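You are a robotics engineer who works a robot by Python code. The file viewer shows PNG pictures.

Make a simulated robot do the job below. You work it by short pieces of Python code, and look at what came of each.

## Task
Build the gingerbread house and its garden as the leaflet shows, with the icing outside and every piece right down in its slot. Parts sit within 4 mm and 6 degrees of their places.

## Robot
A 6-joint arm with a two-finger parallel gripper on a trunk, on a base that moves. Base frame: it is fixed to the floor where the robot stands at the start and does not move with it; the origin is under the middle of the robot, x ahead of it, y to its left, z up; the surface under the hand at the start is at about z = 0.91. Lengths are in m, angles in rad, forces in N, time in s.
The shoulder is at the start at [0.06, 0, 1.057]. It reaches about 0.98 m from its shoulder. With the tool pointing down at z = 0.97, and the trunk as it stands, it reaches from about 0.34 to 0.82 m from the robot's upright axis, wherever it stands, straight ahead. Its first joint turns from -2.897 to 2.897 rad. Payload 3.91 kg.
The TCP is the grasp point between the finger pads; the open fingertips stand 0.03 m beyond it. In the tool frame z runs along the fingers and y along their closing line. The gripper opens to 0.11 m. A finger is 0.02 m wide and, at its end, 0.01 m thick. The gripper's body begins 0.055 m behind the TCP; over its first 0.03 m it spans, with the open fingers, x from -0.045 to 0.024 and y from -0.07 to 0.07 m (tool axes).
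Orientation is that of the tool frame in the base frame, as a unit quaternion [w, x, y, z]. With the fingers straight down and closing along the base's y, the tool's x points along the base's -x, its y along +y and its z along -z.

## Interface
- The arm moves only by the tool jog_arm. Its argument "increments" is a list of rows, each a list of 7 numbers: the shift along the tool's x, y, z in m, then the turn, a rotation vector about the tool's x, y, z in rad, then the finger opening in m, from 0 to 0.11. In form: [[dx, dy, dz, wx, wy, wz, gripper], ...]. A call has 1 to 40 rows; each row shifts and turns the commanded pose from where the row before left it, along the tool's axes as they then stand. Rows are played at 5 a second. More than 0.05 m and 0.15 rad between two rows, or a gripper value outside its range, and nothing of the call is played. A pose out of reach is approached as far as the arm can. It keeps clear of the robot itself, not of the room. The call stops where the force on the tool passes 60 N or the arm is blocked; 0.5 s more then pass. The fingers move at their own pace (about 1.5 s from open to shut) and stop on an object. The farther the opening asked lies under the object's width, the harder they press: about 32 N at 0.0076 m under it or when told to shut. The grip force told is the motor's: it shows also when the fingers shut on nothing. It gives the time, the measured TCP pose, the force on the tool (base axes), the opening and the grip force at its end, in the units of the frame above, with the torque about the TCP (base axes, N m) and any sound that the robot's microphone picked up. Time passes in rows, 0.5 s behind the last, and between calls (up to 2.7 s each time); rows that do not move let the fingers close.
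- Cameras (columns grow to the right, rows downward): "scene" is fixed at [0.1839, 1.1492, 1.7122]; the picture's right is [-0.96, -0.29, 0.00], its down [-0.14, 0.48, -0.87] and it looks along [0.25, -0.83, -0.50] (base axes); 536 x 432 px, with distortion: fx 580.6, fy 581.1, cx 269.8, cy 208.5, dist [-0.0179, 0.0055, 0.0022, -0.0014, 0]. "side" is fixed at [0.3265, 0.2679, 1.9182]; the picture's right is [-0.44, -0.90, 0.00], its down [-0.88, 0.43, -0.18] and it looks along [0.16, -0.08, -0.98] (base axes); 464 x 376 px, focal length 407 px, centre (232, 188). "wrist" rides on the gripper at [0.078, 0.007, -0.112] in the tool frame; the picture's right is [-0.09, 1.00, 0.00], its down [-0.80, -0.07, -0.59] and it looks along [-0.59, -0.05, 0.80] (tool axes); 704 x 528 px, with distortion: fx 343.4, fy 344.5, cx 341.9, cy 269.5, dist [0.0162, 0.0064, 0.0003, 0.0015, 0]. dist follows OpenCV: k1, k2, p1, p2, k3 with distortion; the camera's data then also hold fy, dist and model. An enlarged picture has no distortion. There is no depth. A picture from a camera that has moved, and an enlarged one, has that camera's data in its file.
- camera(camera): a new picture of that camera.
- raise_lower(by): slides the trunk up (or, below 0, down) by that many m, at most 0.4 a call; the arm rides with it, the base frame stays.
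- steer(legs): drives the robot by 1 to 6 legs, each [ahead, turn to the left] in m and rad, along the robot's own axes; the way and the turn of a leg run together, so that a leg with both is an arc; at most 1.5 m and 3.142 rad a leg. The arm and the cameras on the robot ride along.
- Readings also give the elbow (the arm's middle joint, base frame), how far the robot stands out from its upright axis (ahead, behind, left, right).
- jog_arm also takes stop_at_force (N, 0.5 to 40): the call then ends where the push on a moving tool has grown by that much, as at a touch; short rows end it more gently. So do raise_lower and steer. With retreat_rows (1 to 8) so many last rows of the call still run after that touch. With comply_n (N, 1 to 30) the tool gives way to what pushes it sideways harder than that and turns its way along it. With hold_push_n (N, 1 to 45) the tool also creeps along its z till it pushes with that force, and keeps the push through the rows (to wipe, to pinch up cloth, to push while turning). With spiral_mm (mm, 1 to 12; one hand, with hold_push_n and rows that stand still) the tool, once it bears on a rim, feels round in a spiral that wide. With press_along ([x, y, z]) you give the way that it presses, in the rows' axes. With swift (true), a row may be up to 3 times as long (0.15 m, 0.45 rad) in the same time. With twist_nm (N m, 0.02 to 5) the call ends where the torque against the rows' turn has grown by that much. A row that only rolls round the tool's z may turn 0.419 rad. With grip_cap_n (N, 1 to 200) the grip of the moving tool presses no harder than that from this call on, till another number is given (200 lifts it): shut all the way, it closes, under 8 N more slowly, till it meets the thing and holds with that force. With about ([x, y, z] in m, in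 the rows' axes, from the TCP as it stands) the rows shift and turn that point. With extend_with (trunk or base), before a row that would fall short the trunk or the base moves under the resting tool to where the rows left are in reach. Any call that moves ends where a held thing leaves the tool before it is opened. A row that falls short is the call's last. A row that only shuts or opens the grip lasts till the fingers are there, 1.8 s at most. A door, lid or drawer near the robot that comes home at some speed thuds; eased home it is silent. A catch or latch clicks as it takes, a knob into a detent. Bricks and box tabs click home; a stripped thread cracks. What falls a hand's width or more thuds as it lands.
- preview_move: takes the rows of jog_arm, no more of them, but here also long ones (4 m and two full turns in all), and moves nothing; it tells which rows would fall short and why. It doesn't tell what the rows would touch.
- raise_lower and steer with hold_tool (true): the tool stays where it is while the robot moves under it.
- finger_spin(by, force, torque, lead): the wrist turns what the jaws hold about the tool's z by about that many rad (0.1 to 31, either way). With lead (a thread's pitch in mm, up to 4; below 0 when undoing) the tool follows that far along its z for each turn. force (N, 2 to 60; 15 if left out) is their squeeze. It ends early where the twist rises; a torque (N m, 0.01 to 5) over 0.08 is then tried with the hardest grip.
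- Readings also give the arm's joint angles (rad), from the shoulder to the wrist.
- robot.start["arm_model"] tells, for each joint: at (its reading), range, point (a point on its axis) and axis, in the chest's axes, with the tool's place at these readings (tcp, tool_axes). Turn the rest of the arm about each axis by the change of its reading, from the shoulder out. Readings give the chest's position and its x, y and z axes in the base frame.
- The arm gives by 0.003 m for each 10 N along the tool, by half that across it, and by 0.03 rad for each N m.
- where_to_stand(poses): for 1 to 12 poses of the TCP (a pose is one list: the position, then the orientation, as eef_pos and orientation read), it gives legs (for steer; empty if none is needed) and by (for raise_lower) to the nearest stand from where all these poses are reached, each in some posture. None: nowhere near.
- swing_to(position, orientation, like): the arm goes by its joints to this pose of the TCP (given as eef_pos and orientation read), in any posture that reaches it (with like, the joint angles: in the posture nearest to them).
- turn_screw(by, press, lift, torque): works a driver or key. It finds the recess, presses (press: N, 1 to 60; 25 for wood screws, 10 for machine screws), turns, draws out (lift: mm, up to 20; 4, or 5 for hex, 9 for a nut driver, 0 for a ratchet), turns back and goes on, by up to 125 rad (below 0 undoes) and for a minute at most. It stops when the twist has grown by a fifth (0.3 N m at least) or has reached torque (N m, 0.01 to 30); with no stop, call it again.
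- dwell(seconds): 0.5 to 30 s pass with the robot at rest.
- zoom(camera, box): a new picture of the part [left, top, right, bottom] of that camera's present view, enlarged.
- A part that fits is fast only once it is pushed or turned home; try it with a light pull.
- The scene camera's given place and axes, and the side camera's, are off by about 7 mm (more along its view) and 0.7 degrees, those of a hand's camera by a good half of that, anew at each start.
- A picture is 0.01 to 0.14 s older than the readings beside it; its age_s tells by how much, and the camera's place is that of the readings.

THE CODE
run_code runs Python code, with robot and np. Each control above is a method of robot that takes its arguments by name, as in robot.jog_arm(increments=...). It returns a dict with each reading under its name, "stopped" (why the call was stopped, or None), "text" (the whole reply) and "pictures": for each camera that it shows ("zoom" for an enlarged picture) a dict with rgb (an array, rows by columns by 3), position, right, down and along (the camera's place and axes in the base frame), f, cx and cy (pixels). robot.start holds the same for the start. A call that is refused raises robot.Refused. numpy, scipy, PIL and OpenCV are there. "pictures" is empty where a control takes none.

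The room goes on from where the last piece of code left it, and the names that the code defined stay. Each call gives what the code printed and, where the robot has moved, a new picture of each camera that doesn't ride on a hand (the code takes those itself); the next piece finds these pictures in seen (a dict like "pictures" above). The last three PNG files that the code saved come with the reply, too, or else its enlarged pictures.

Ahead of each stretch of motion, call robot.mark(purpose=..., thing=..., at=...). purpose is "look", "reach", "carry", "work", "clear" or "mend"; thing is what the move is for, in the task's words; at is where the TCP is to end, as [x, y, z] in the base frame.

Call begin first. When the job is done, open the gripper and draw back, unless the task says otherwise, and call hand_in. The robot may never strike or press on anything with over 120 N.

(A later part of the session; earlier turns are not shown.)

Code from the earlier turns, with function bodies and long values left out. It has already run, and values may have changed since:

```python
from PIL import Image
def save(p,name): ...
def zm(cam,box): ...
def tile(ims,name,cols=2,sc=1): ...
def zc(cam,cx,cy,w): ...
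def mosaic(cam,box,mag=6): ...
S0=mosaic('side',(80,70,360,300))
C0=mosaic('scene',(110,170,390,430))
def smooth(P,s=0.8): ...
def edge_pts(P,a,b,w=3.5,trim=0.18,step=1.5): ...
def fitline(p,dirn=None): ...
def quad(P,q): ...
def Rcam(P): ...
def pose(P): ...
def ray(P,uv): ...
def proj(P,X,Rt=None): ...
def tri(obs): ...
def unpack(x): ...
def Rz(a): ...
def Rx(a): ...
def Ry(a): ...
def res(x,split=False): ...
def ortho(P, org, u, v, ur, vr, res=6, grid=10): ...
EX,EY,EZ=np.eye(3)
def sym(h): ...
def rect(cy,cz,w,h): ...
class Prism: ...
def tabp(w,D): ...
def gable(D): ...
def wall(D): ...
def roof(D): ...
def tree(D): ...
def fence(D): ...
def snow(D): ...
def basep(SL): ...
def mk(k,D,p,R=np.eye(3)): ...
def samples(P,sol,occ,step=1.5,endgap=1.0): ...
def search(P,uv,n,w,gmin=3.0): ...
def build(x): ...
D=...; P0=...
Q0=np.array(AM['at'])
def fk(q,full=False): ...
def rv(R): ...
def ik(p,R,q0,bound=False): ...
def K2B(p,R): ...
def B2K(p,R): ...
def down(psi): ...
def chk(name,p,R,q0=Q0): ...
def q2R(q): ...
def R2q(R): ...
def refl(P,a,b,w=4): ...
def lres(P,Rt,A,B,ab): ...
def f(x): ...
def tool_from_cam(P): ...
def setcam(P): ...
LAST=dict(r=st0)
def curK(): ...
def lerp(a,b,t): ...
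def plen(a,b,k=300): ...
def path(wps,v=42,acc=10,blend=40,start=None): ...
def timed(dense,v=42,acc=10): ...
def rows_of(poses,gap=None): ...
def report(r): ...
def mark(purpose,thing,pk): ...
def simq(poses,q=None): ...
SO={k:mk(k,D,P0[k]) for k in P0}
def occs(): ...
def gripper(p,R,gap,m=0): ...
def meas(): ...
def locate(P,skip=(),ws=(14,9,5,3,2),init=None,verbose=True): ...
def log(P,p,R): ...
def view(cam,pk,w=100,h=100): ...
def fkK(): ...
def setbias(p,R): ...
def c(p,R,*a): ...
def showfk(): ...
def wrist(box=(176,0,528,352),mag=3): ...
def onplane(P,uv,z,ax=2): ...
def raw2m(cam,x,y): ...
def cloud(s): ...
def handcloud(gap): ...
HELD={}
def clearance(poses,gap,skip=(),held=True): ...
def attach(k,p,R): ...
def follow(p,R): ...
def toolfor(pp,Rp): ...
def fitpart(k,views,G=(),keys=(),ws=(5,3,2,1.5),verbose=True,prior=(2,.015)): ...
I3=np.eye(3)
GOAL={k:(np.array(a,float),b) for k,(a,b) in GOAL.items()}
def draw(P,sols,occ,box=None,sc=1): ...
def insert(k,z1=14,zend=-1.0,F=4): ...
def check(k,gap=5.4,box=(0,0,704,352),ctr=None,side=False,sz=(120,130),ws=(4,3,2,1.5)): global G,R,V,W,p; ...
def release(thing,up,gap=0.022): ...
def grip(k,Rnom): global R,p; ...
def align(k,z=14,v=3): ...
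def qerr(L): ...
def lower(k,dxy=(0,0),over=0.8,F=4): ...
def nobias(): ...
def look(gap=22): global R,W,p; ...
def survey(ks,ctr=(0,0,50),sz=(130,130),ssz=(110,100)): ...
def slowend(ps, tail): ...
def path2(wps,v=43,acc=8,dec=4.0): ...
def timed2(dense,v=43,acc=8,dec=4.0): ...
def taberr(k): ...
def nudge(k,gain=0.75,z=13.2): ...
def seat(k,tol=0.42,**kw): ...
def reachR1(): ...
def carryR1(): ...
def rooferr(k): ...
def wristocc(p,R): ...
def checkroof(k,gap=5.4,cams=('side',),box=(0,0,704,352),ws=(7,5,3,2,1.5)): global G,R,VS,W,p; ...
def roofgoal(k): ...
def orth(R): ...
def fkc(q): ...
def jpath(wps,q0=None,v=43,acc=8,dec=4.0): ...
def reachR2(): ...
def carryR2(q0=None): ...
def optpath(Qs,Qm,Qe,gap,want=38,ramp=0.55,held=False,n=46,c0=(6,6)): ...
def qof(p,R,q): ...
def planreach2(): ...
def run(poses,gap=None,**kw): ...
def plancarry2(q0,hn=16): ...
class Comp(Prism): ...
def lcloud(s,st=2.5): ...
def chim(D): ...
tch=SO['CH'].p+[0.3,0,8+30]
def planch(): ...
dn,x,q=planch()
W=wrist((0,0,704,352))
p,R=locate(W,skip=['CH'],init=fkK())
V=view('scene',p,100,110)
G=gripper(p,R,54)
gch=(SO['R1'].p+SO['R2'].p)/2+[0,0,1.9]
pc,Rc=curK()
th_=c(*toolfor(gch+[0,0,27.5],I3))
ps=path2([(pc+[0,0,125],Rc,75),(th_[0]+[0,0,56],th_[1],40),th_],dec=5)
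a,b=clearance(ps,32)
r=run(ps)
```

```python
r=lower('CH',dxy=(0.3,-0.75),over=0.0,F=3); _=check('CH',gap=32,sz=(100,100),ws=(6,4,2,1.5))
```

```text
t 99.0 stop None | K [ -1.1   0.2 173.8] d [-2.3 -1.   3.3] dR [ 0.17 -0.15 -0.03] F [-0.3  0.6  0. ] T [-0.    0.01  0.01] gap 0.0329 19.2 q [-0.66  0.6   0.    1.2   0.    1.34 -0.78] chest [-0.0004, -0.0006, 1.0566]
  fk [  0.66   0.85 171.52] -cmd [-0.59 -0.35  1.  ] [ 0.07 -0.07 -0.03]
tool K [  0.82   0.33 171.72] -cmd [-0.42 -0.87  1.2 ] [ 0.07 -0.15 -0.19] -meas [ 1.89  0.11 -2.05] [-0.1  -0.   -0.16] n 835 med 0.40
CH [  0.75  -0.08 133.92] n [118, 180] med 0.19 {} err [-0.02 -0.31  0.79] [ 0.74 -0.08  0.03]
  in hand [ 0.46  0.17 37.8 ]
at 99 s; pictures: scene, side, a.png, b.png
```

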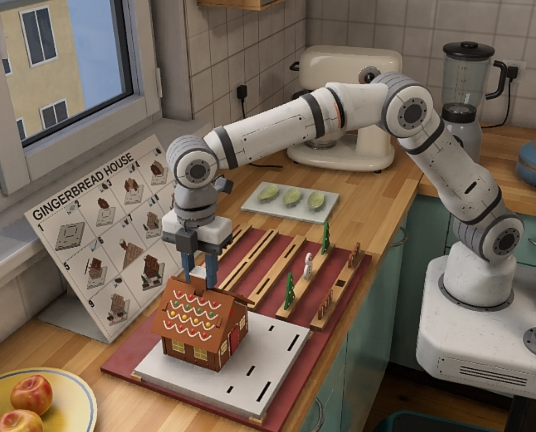

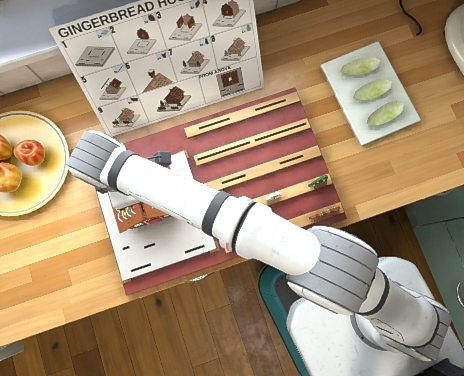

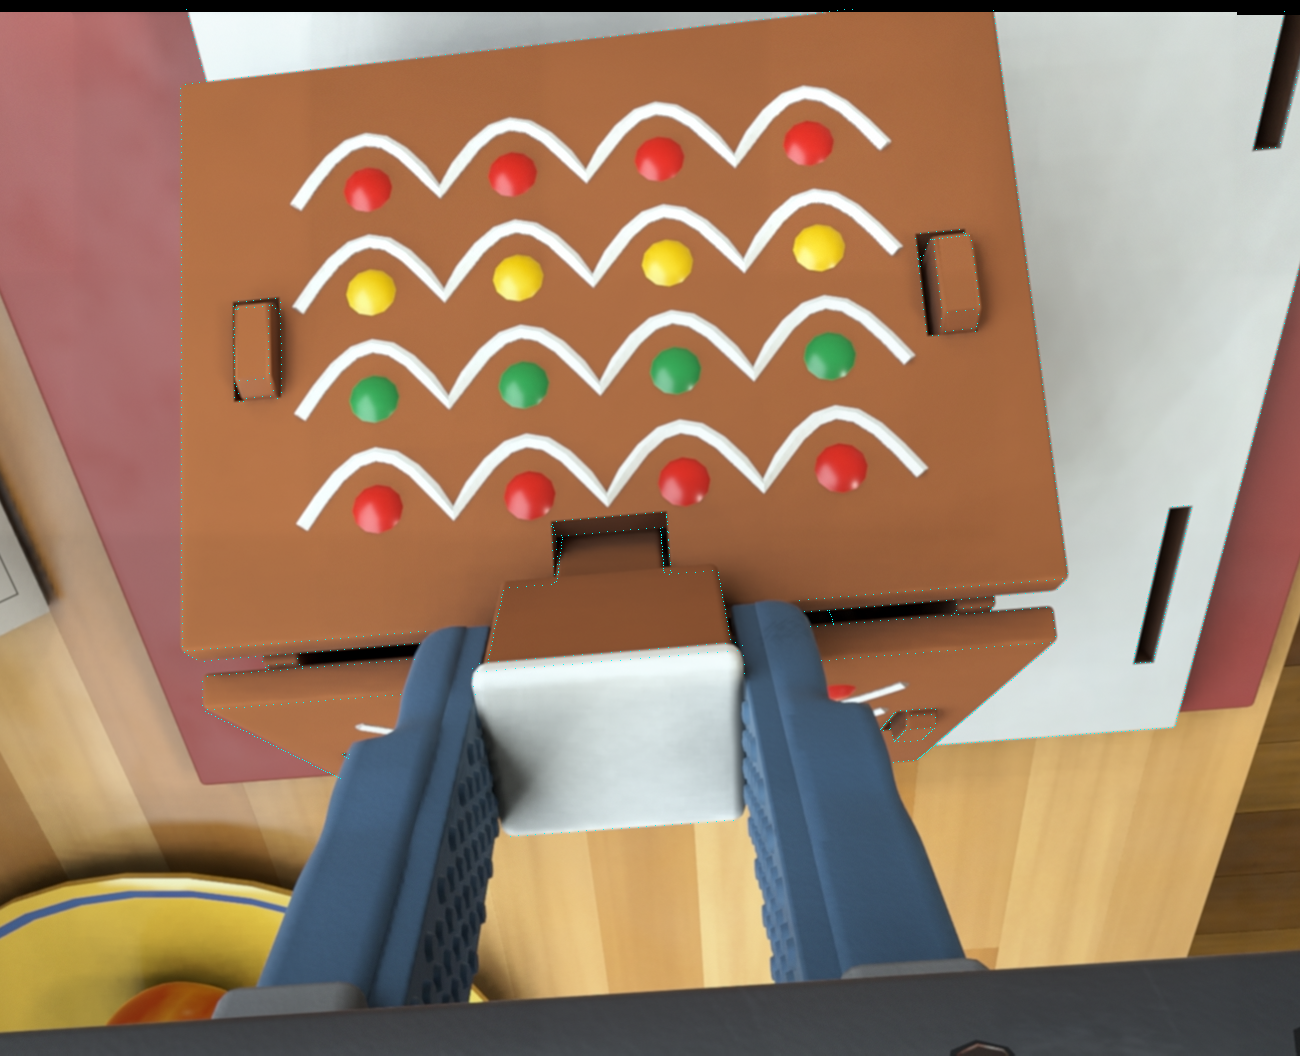

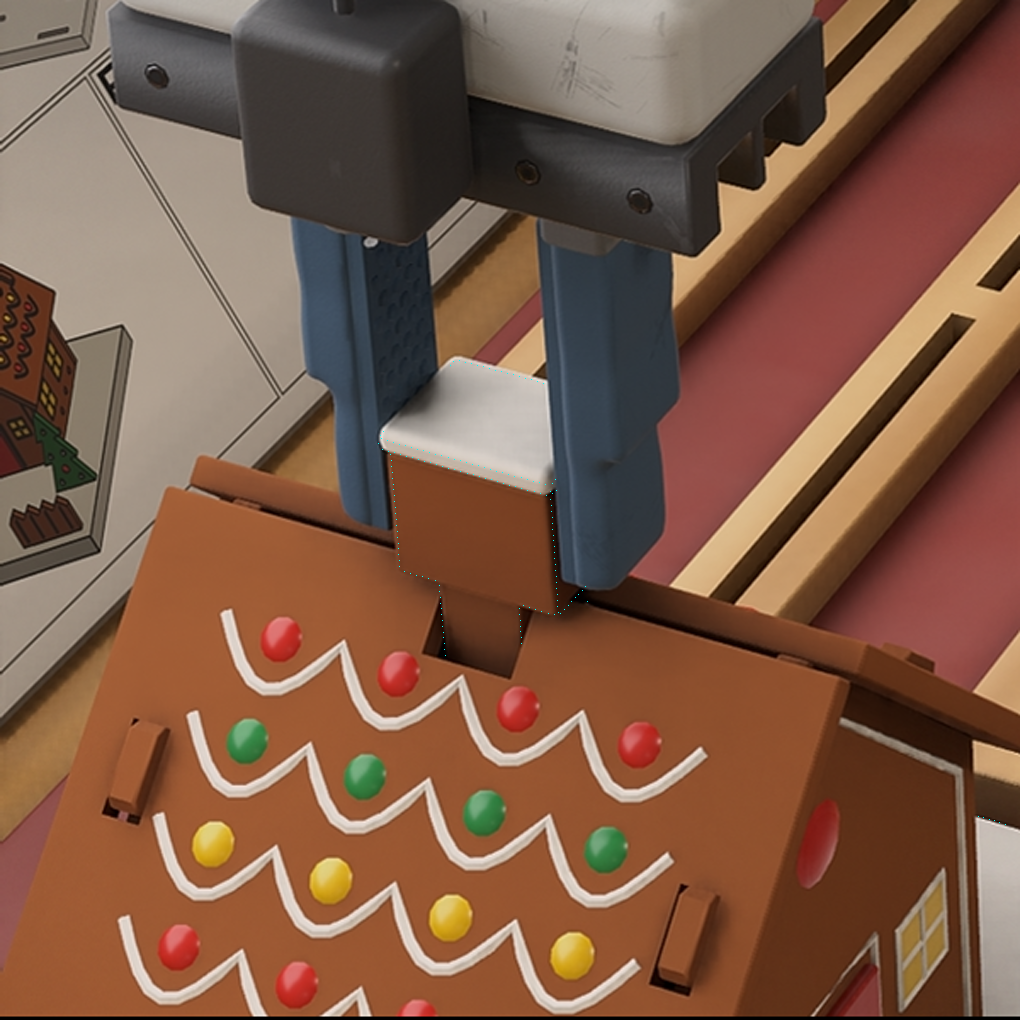

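```python
release('chimney',[0,0,40],0.050); nobias(); pc,Rc=curK(); tt=P0['T1']+[0.3,0,72]
ps=path2([(pc+[0,0,48],Rc,20),c(tt+[0,0,135],down(90),75),c(tt,down(90))],dec=5,acc=7)
assert simq(ps)>0.1 and LAST['r']['finger_gap']>0.045; gs=[0.05]*5+[0.024]*(len(ps)-5); a,_=clearance(ps[:5],50); a2,_=clearance(ps[5:],24); assert min(a+a2)>=6
mark('reach','tree',tt); r=run(ps,gs); showfk(); look(24); _=survey(['CH','R1','R2'],ctr=(0,0,90),sz=(140,140))
```

```text
t 99.8 stop None | K [ -0.8   0.4 173.5] d [-2.  -0.8  3. ] dR [ 0.17 -0.15 -0.03] F [-0.8 -0.   0.5] T [0.01 0.   0.  ] gap 0.0499 0.0 q [-0.66  0.6   0.    1.19  0.    1.34 -0.78] chest [-0.0004, -0.0006, 1.0566]
rows 15 min margin 0.51 max dq 0.15
hand [7, 7, 11, 24, 26]
hand [50, 86, 99, 71, 32, 9, 8, 8, 8, 8]
t 103.1 stop None | K [ -93.6 -178.3   69. ] d [ 1.1 -0.4  2.9] dR [ 0.17 -0.15 -0.03] F [-0.5 -0.1  0. ] T [0.01 0.01 0.02] gap 0.0241 0.1 q [-0.52  0.26  0.    2.05  0.    0.84 -0.92] chest [-0.0005, -0.0005, 1.0566]
  fk [ -91.86 -179.     68.31] -cmd [ 2.86 -1.08  2.29] [ 0.06 -0.08 -0.03]
tool K [ -92.46 -178.74   69.22] -cmd [ 2.26 -0.82  3.2 ] [-0.24 -0.11 -0.06] -meas [ 1.13 -0.46  0.25] [-0.41  0.04 -0.03] n 463 med 0.33
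CH [  1.4   -1.05 133.76] n [250, 269] med 0.35 {} err [ 0.64 -1.28  0.63] [-0.9   0.21 -0.48]
R1 [  1.01  -3.06 131.05] n [446, 704] med 0.25 {} err [ 0.8  -1.02 -0.36] [0.1  0.05 0.01]
R2 [  0.92   3.35 131.2 ] n [634, 654] med 0.16 {} err [ 0.81  0.96 -0.37] [ 0.09 -0.01  0.04]
at 103 s; pictures: scene, side, a.png, s1.png, s2.png
```

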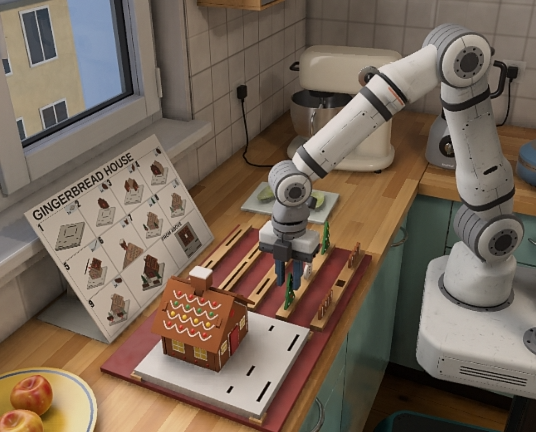

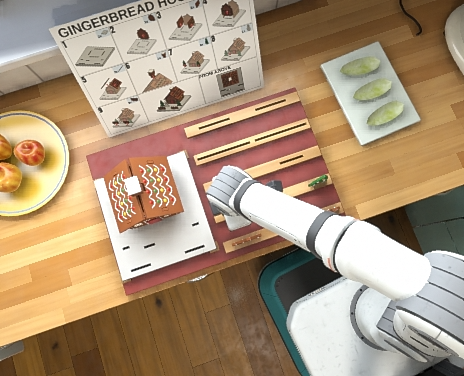

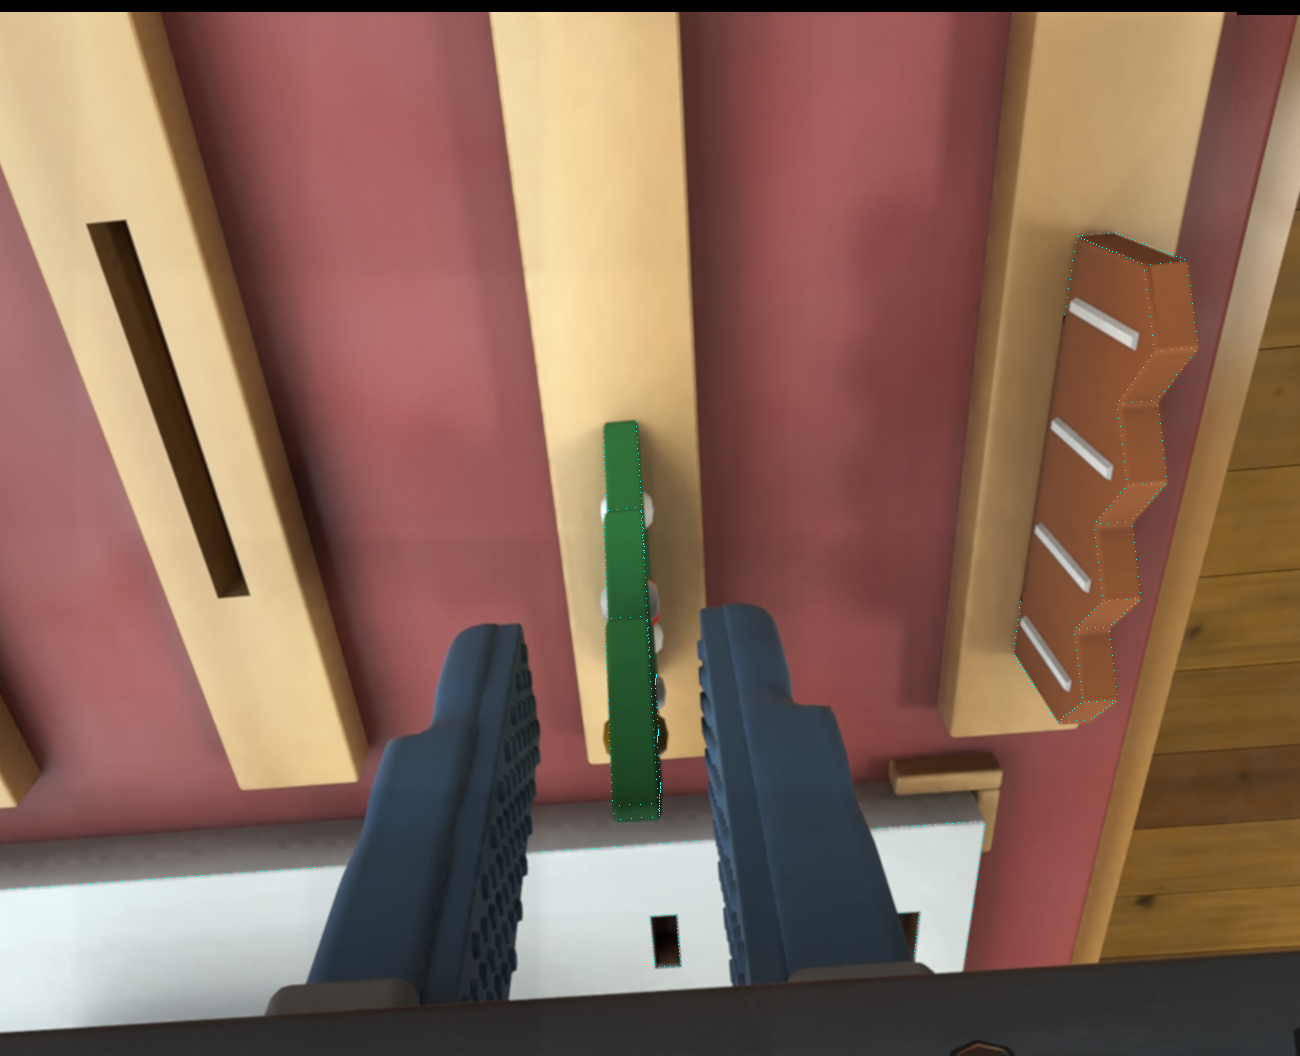

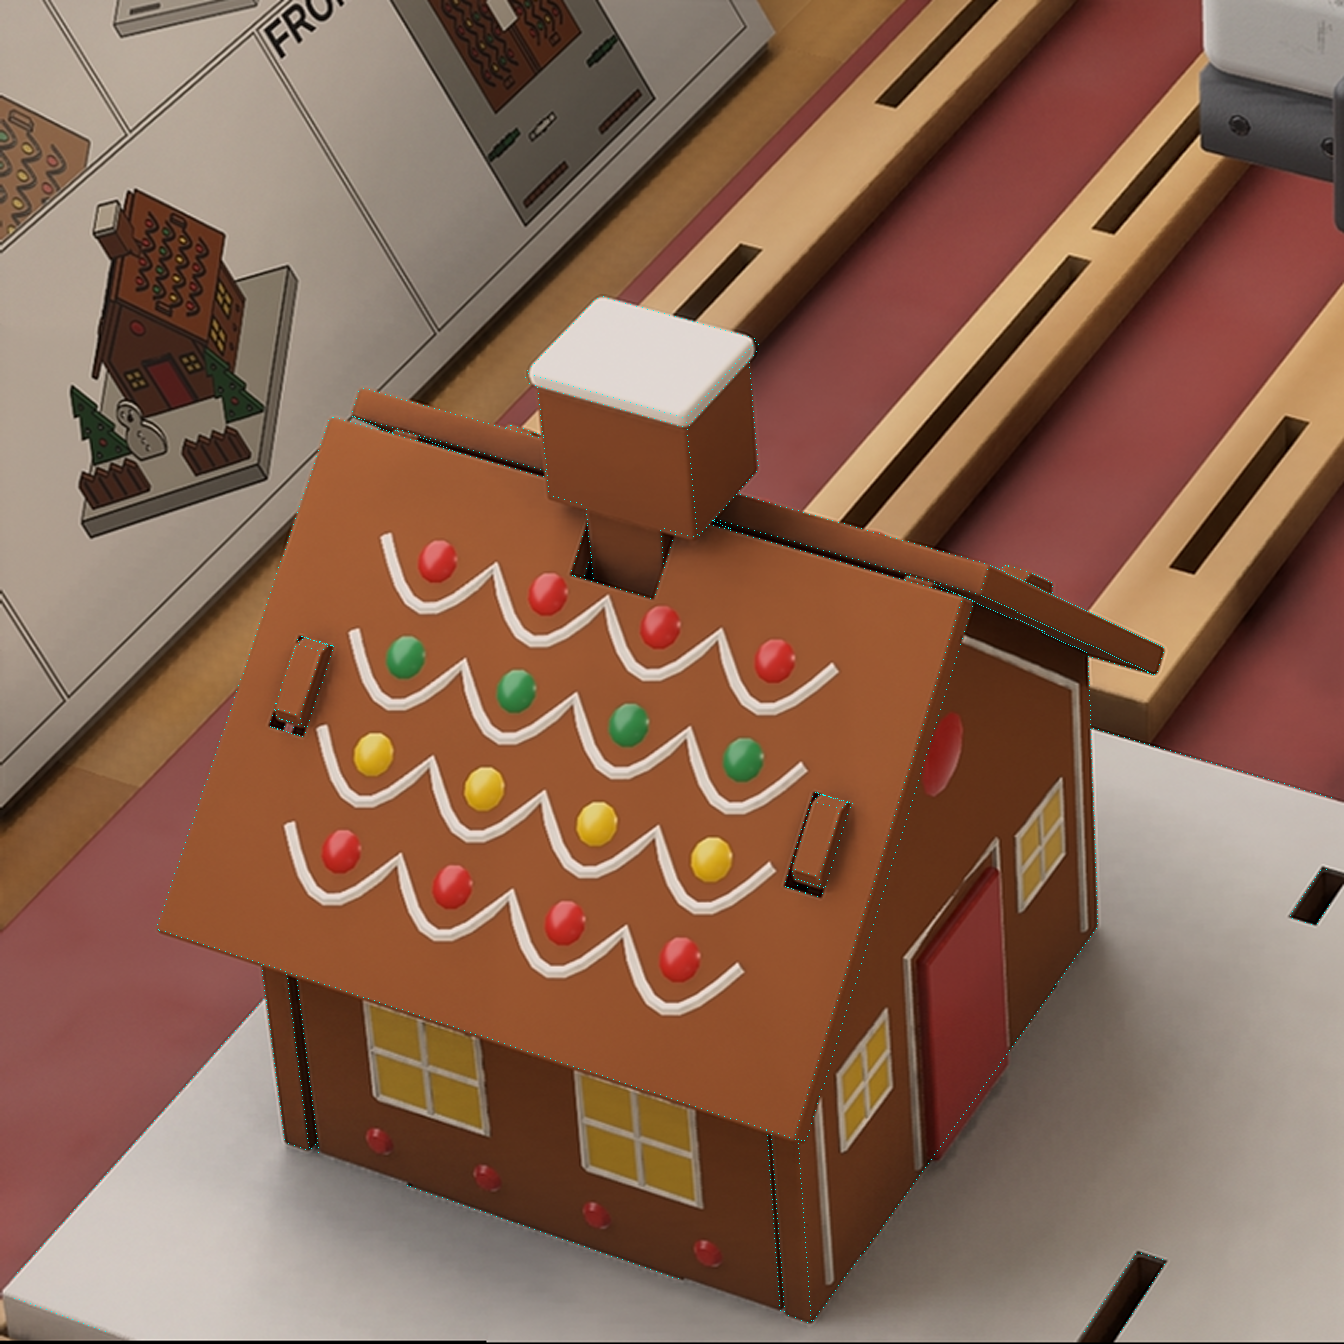

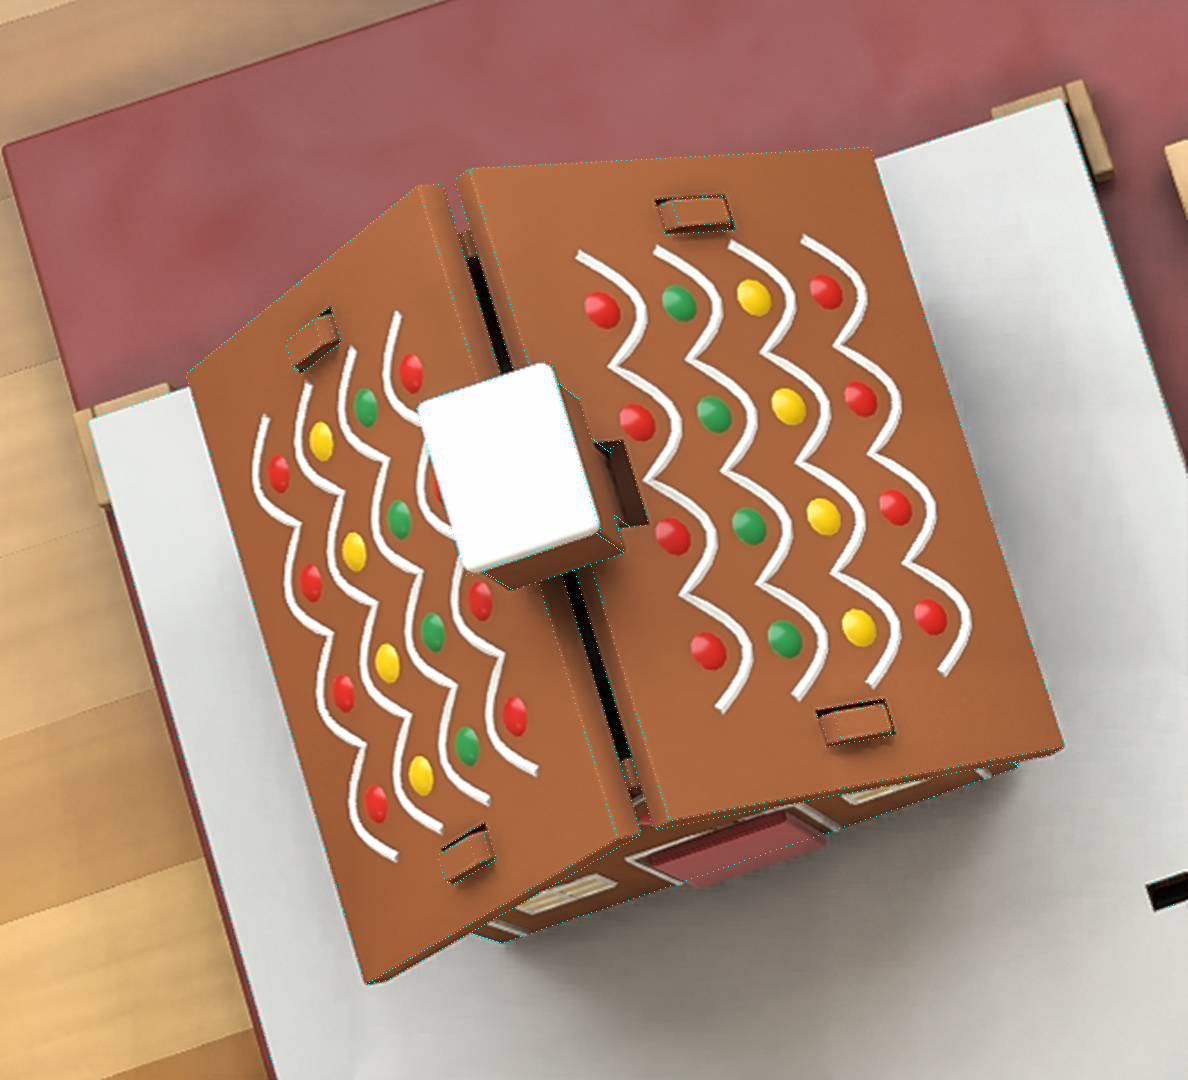

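```python
def centre(k,tol=1.0):
    e=(R.T@(SO[k].p-p))[1]-0.28; print('  off plane %.2f'%e)
    if abs(e)>tol:
        pc,Rc=curK(); run([(pc+0.85*e*Rc[:,1],Rc)],0.015); look(15); e=(R.T@(SO[k].p-p))[1]-0.28; print('  off plane %.2f'%e)
    return abs(e)
assert centre('T1')<1.2
grip('T1',down(90)); nobias(); pc,Rc=curK(); th_=c(*toolfor(GOAL['T1'][0]+[0,0,14.2],I3))
ps=path2([(pc+[0,0,62],Rc,40),c((-122,-60,136),down(90),40),c((-116,88,132),down(90),30),th_],dec=4)
assert simq(ps)>0.1; a,b=clearance(ps,6); assert min(a)>=10 and min(b[3:-5])>=12
mark('carry','tree',toolfor(GOAL['T1'][0],I3)[0]); r=run(ps); showfk(); _=check('T1',sz=(90,100))
```

```text
off plane 2.32
t 103.8 stop None | K [ -96.1 -177.9   68.2] d [0.6 0.  2.1] dR [ 0.17 -0.15 -0.03] F [-0.  -0.4 -0.5] T [0.   0.   0.02] gap 0.0152 0.0 q [-0.52  0.25  0.    2.06  0.    0.83 -0.92] chest [-0.0004, -0.0007, 1.0566]
tool K [ -95.67 -179.23   67.84] -cmd [ 1.02 -1.31  1.82] [-0.23 -0.07 -0.05] -meas [ 0.39 -1.34 -0.33] [-0.4   0.08 -0.02] n 450 med 0.43
  off plane -0.94
t 104.6 stop None | K [ -95.9 -177.9   68.1] d [0.8 0.1 2. ] dR [ 0.17 -0.15 -0.03] F [ 0.9 -0.4  0.4] T [ 0.05 -0.03  0.01] gap 0.0055 31.9 q [-0.52  0.25  0.    2.06  0.    0.83 -0.92] chest [-0.0005, -0.0007, 1.0566]
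  in hand [-1.3   0.28 73.21] [-0.07 -0.23 -0.05]
rows 15 min margin 0.51 max dq 0.13
hand [45, 57, 71, 84, 65, 48, 40, 35, 35, 39, 32, 21, 17, 15, 14]
part [1, 2, 21, 43, 46, 46, 50, 49, 48, 45, 29, 15, 7, 3, 2]
t 108.1 stop None | K [-95.6  85.5  89.5] d [-0.7  0.2  2.7] dR [-0.02  0.07  0.06] F [ 0.1 -0.8 -0.2] T [-0.04  0.    0.  ] gap 0.0055 32.1 q [-0.86  0.67  0.    1.31 -0.    1.17 -0.58] chest [-0.0005, -0.0007, 1.0566]
  fk [-94.33  84.32  87.64] -cmd [ 0.49 -0.97  0.83] [-0.02 -0.03 -0.07]
tool K [-94.99  84.3   88.19] -cmd [-0.17 -0.99  1.37] [ 0.1  -0.05 -0.08] -meas [ 0.57 -1.24 -1.29] [ 0.12 -0.11 -0.14] n 575 med 0.17
T1 [-94.98  85.5   15.32] n [201, 130] med 0.31 {} err [ 0.02 -0.5  15.32] [0.03 0.1  0.25]
  in hand [-1.37  0.05 72.86]
at 108 s; pictures: scene, side, a.png, b.png
```

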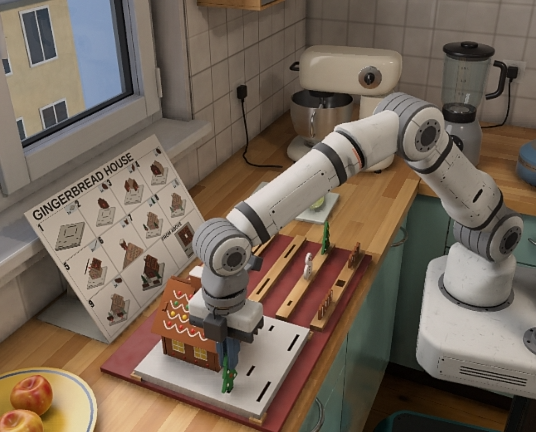

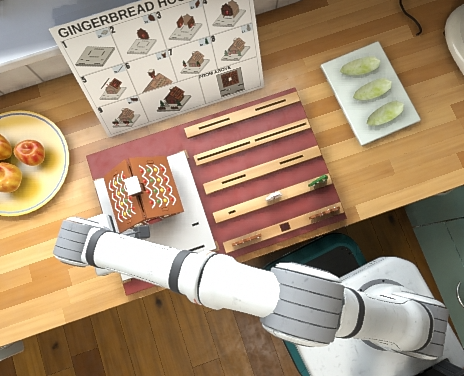

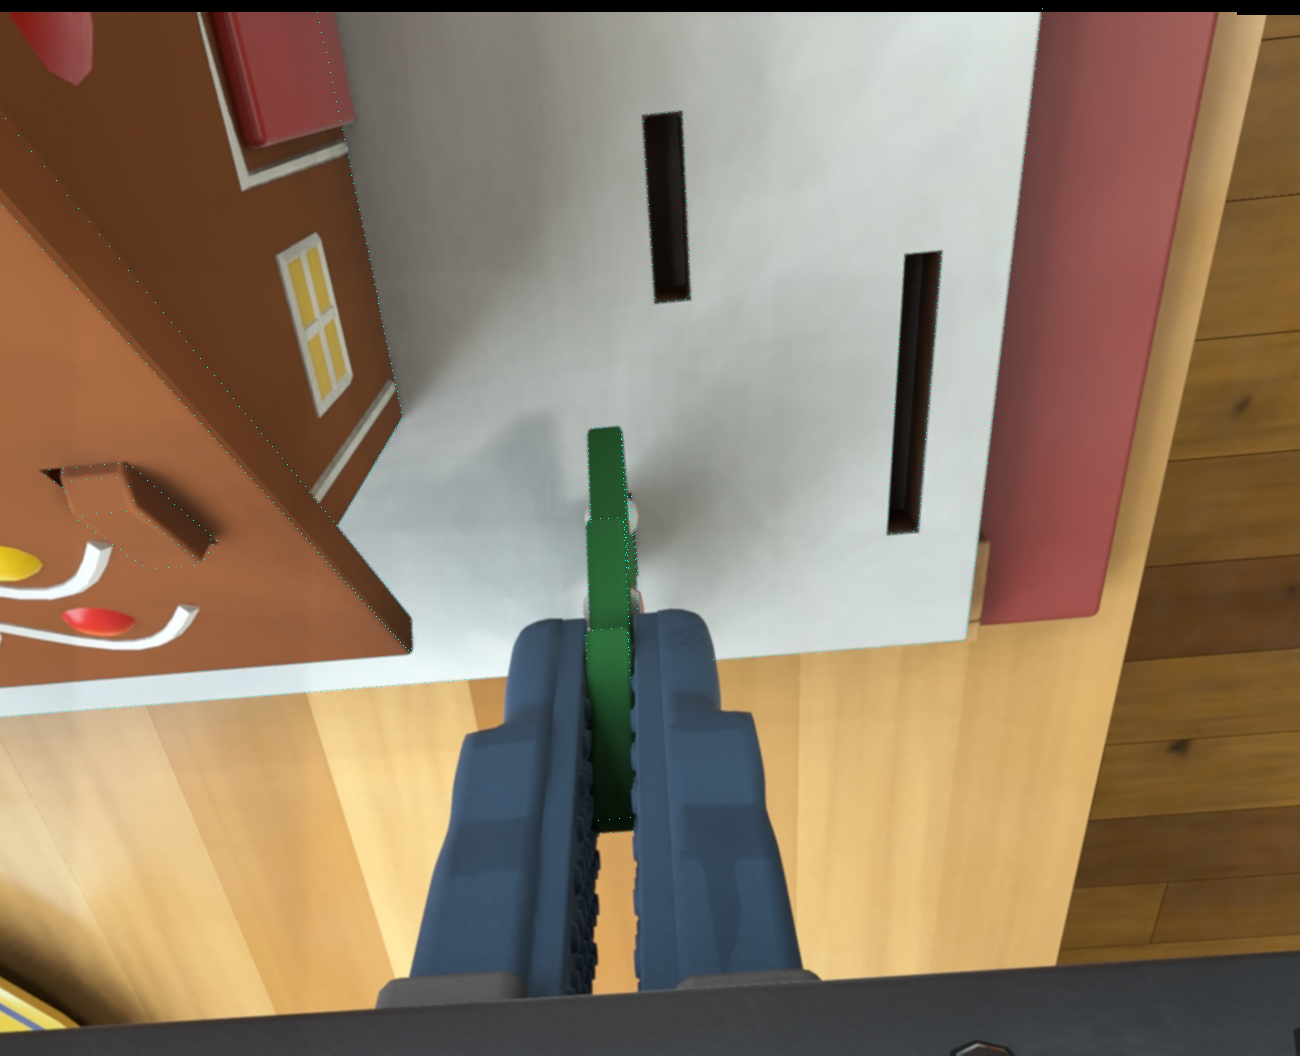

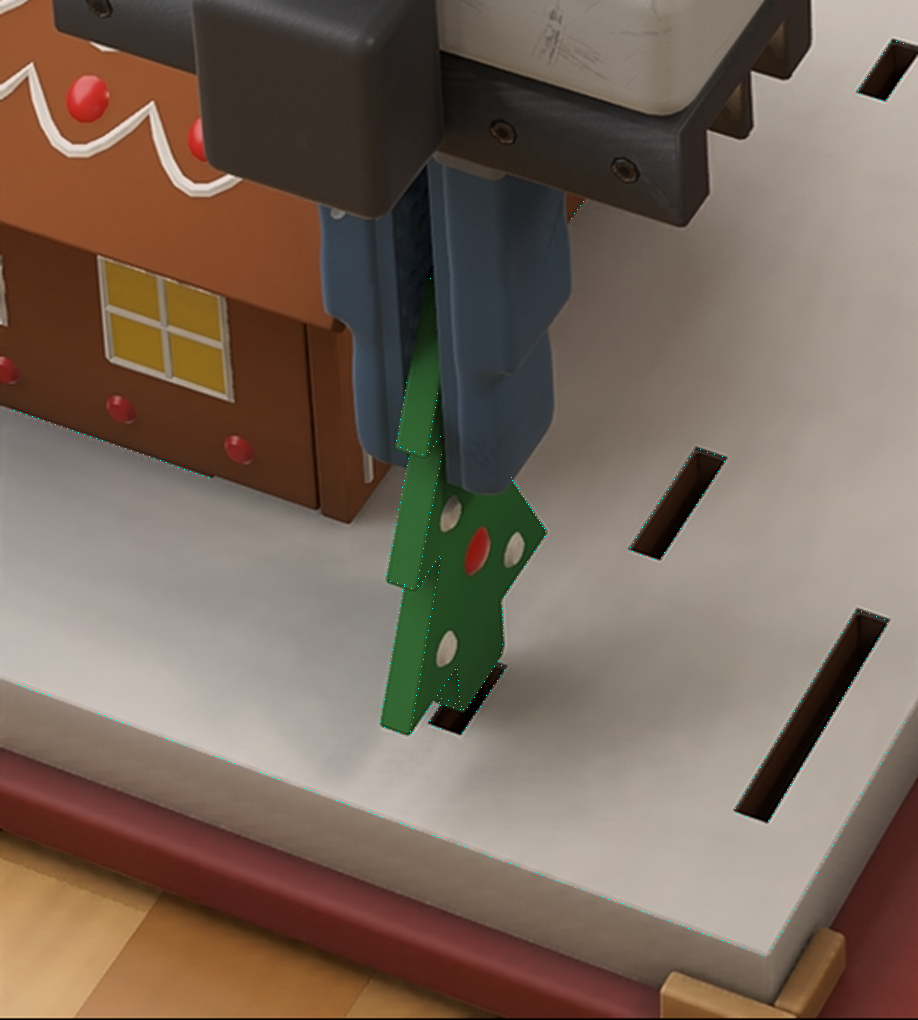

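```python
r=lower('T1',dxy=(0,0.2),over=-0.2); _=check('T1',sz=(90,100))
```

```text
t 110.1 stop None | K [-95.1  84.7  74.2] d [-0.3 -0.8  2.5] dR [-0.03  0.23 -0.03] F [-0.3 -0.1  0.3] T [-0.01  0.02 -0.03] gap 0.0055 31.6 q [-0.86  0.68  0.    1.32  0.    1.14 -0.58] chest [-0.0006, -0.0007, 1.0566]
  fk [-93.65  84.77  73.84] -cmd [ 1.17 -0.72  2.14] [ 0.13  0.19 -0.25]
tool K [-94.4   84.6   73.74] -cmd [ 0.42 -0.89  2.04] [ 0.16  0.22 -0.07] -meas [ 0.75 -0.07 -0.43] [ 0.19 -0.01 -0.04] n 554 med 0.24
T1 [-94.77  85.67   0.83] n [172, 122] med 0.27 {} err [ 0.23 -0.33  0.83] [-0.12  0.32  0.11]
  in hand [-1.15  0.09 72.91]
at 110 s; pictures: scene, side, a.png, b.png
```

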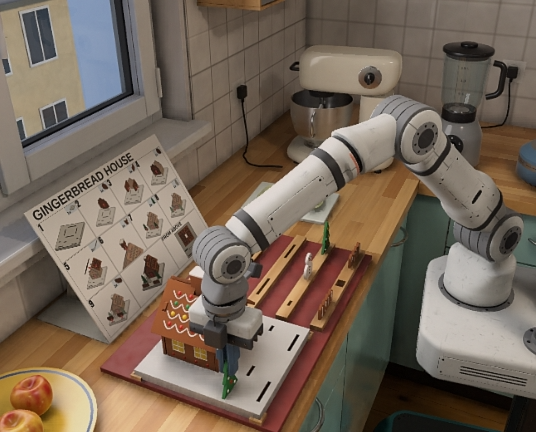

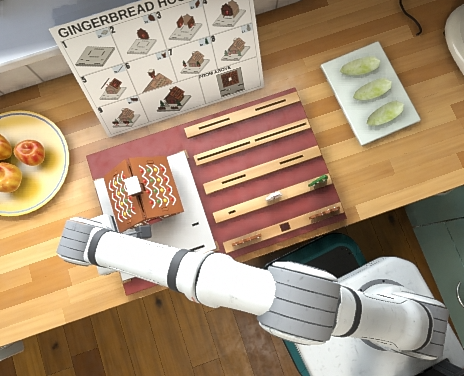

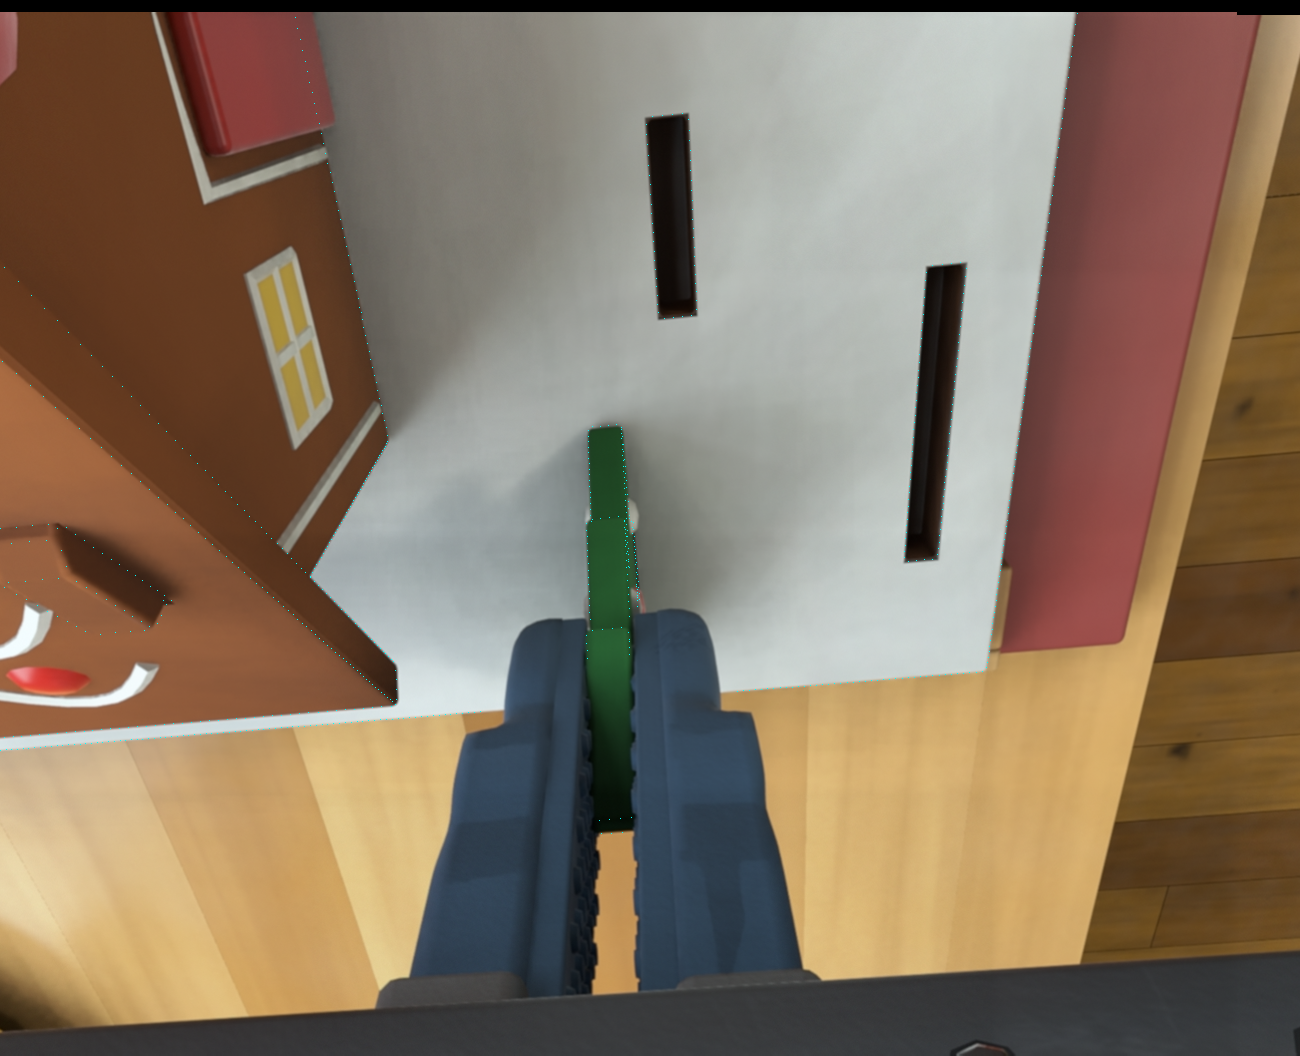

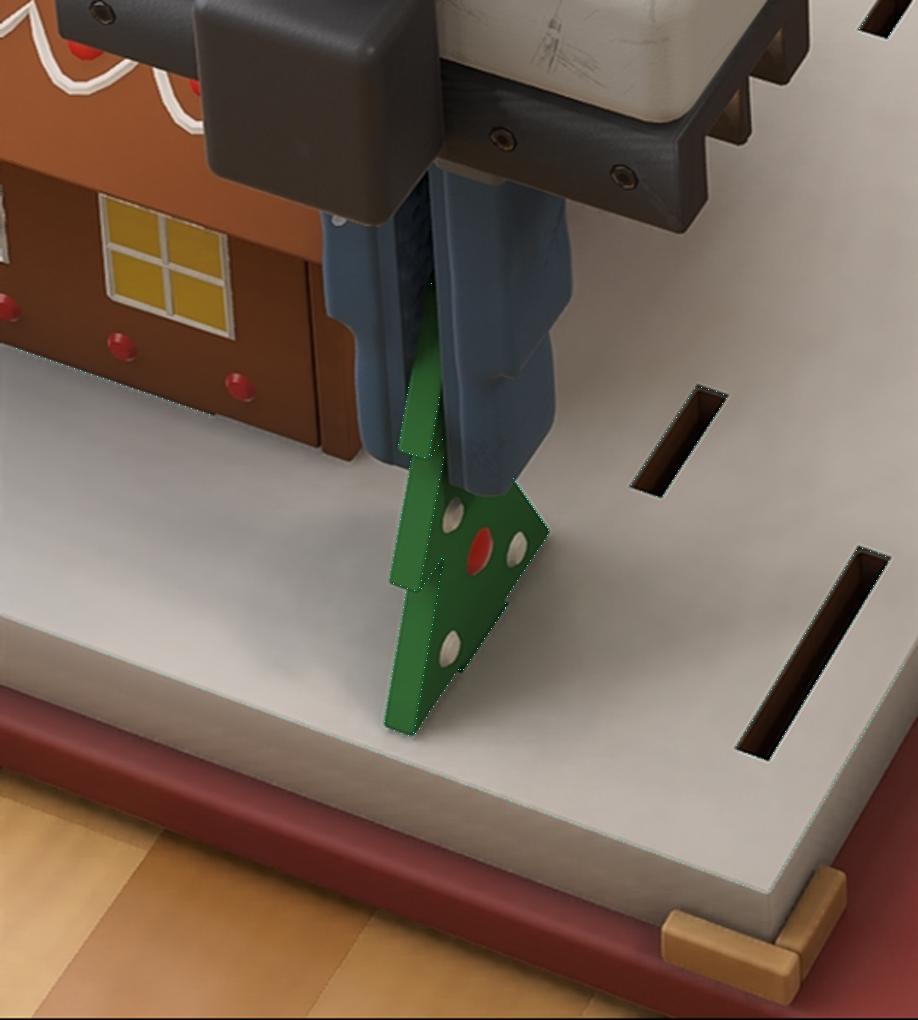

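```python
release('tree',[0,0,50],0.017); B0=np.array([0.4,-0.7,1.0]); nobias(); pc,Rc=curK(); tt=P0['T2']+[0.3,0,72]
ps=path2([(pc+[0,0,66],Rc,22),c((-120,20,146),down(90),40),c((-116,-120,146),down(90),60),c(tt+[0,0,74],down(90),32),c(tt,down(90))],dec=4,acc=7)
assert simq(ps)>0.1 and LAST['r']['finger_gap']>0.015; gs=[0.017]*9+[0.024]*(len(ps)-9); a,_=clearance(ps[:9],17); a2,_=clearance(ps[9:],24); assert min(a+a2)>=4
mark('reach','tree',tt); r=run(ps,gs); showfk(); look(24); _=survey(['T1'],ctr=(-70,30,50),sz=(140,140))
```

```text
t 110.9 stop None | K [-95.5  86.   74.6] d [-0.7  0.6  2.9] dR [-0.02  0.07 -0.03] F [-0.6  0.2  0.1] T [-0.01 -0.01  0.03] gap 0.0173 0.1 q [-0.86  0.69  0.    1.32 -0.    1.14 -0.58] chest [-0.0005, -0.0006, 1.0566]
rows 22 min margin 0.26 max dq 0.14
hand [5, 5, 5, 17, 25, 28, 30, 35, 52]
hand [75, 92, 82, 62, 59, 66, 40, 19, 8, 8, 8, 8, 8]
t 115.6 stop None | K [ -95.7 -397.8   69.1] d [-0.6 -0.9  3. ] dR [-0.15 -0.17 -0.03] F [ 0.8  0.5 -0.2] T [ 0.01 -0.02 -0.01] gap 0.0243 0.1 q [-0.    0.06  0.    2.31 -0.    0.77 -1.44] chest [-0.0006, -0.0007, 1.0566]
  fk [ -95.76 -397.7    67.25] -cmd [-0.6  -0.8   1.14] [-0.07 -0.05 -0.06]
tool K [ -96.1  -397.33   68.18] -cmd [-0.94 -0.43  2.06] [-0.97 -0.19 -0.38] -meas [-0.37  0.43 -0.89] [-0.82 -0.02 -0.35] n 288 med 0.71
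T1 [-94.89  85.79  -0.27] n [270, 275] med 0.26 {} err [ 0.11 -0.21 -0.27] [ 0.05  0.12 -0.17]
at 116 s; pictures: scene, side, a.png, s1.png, s2.png
```

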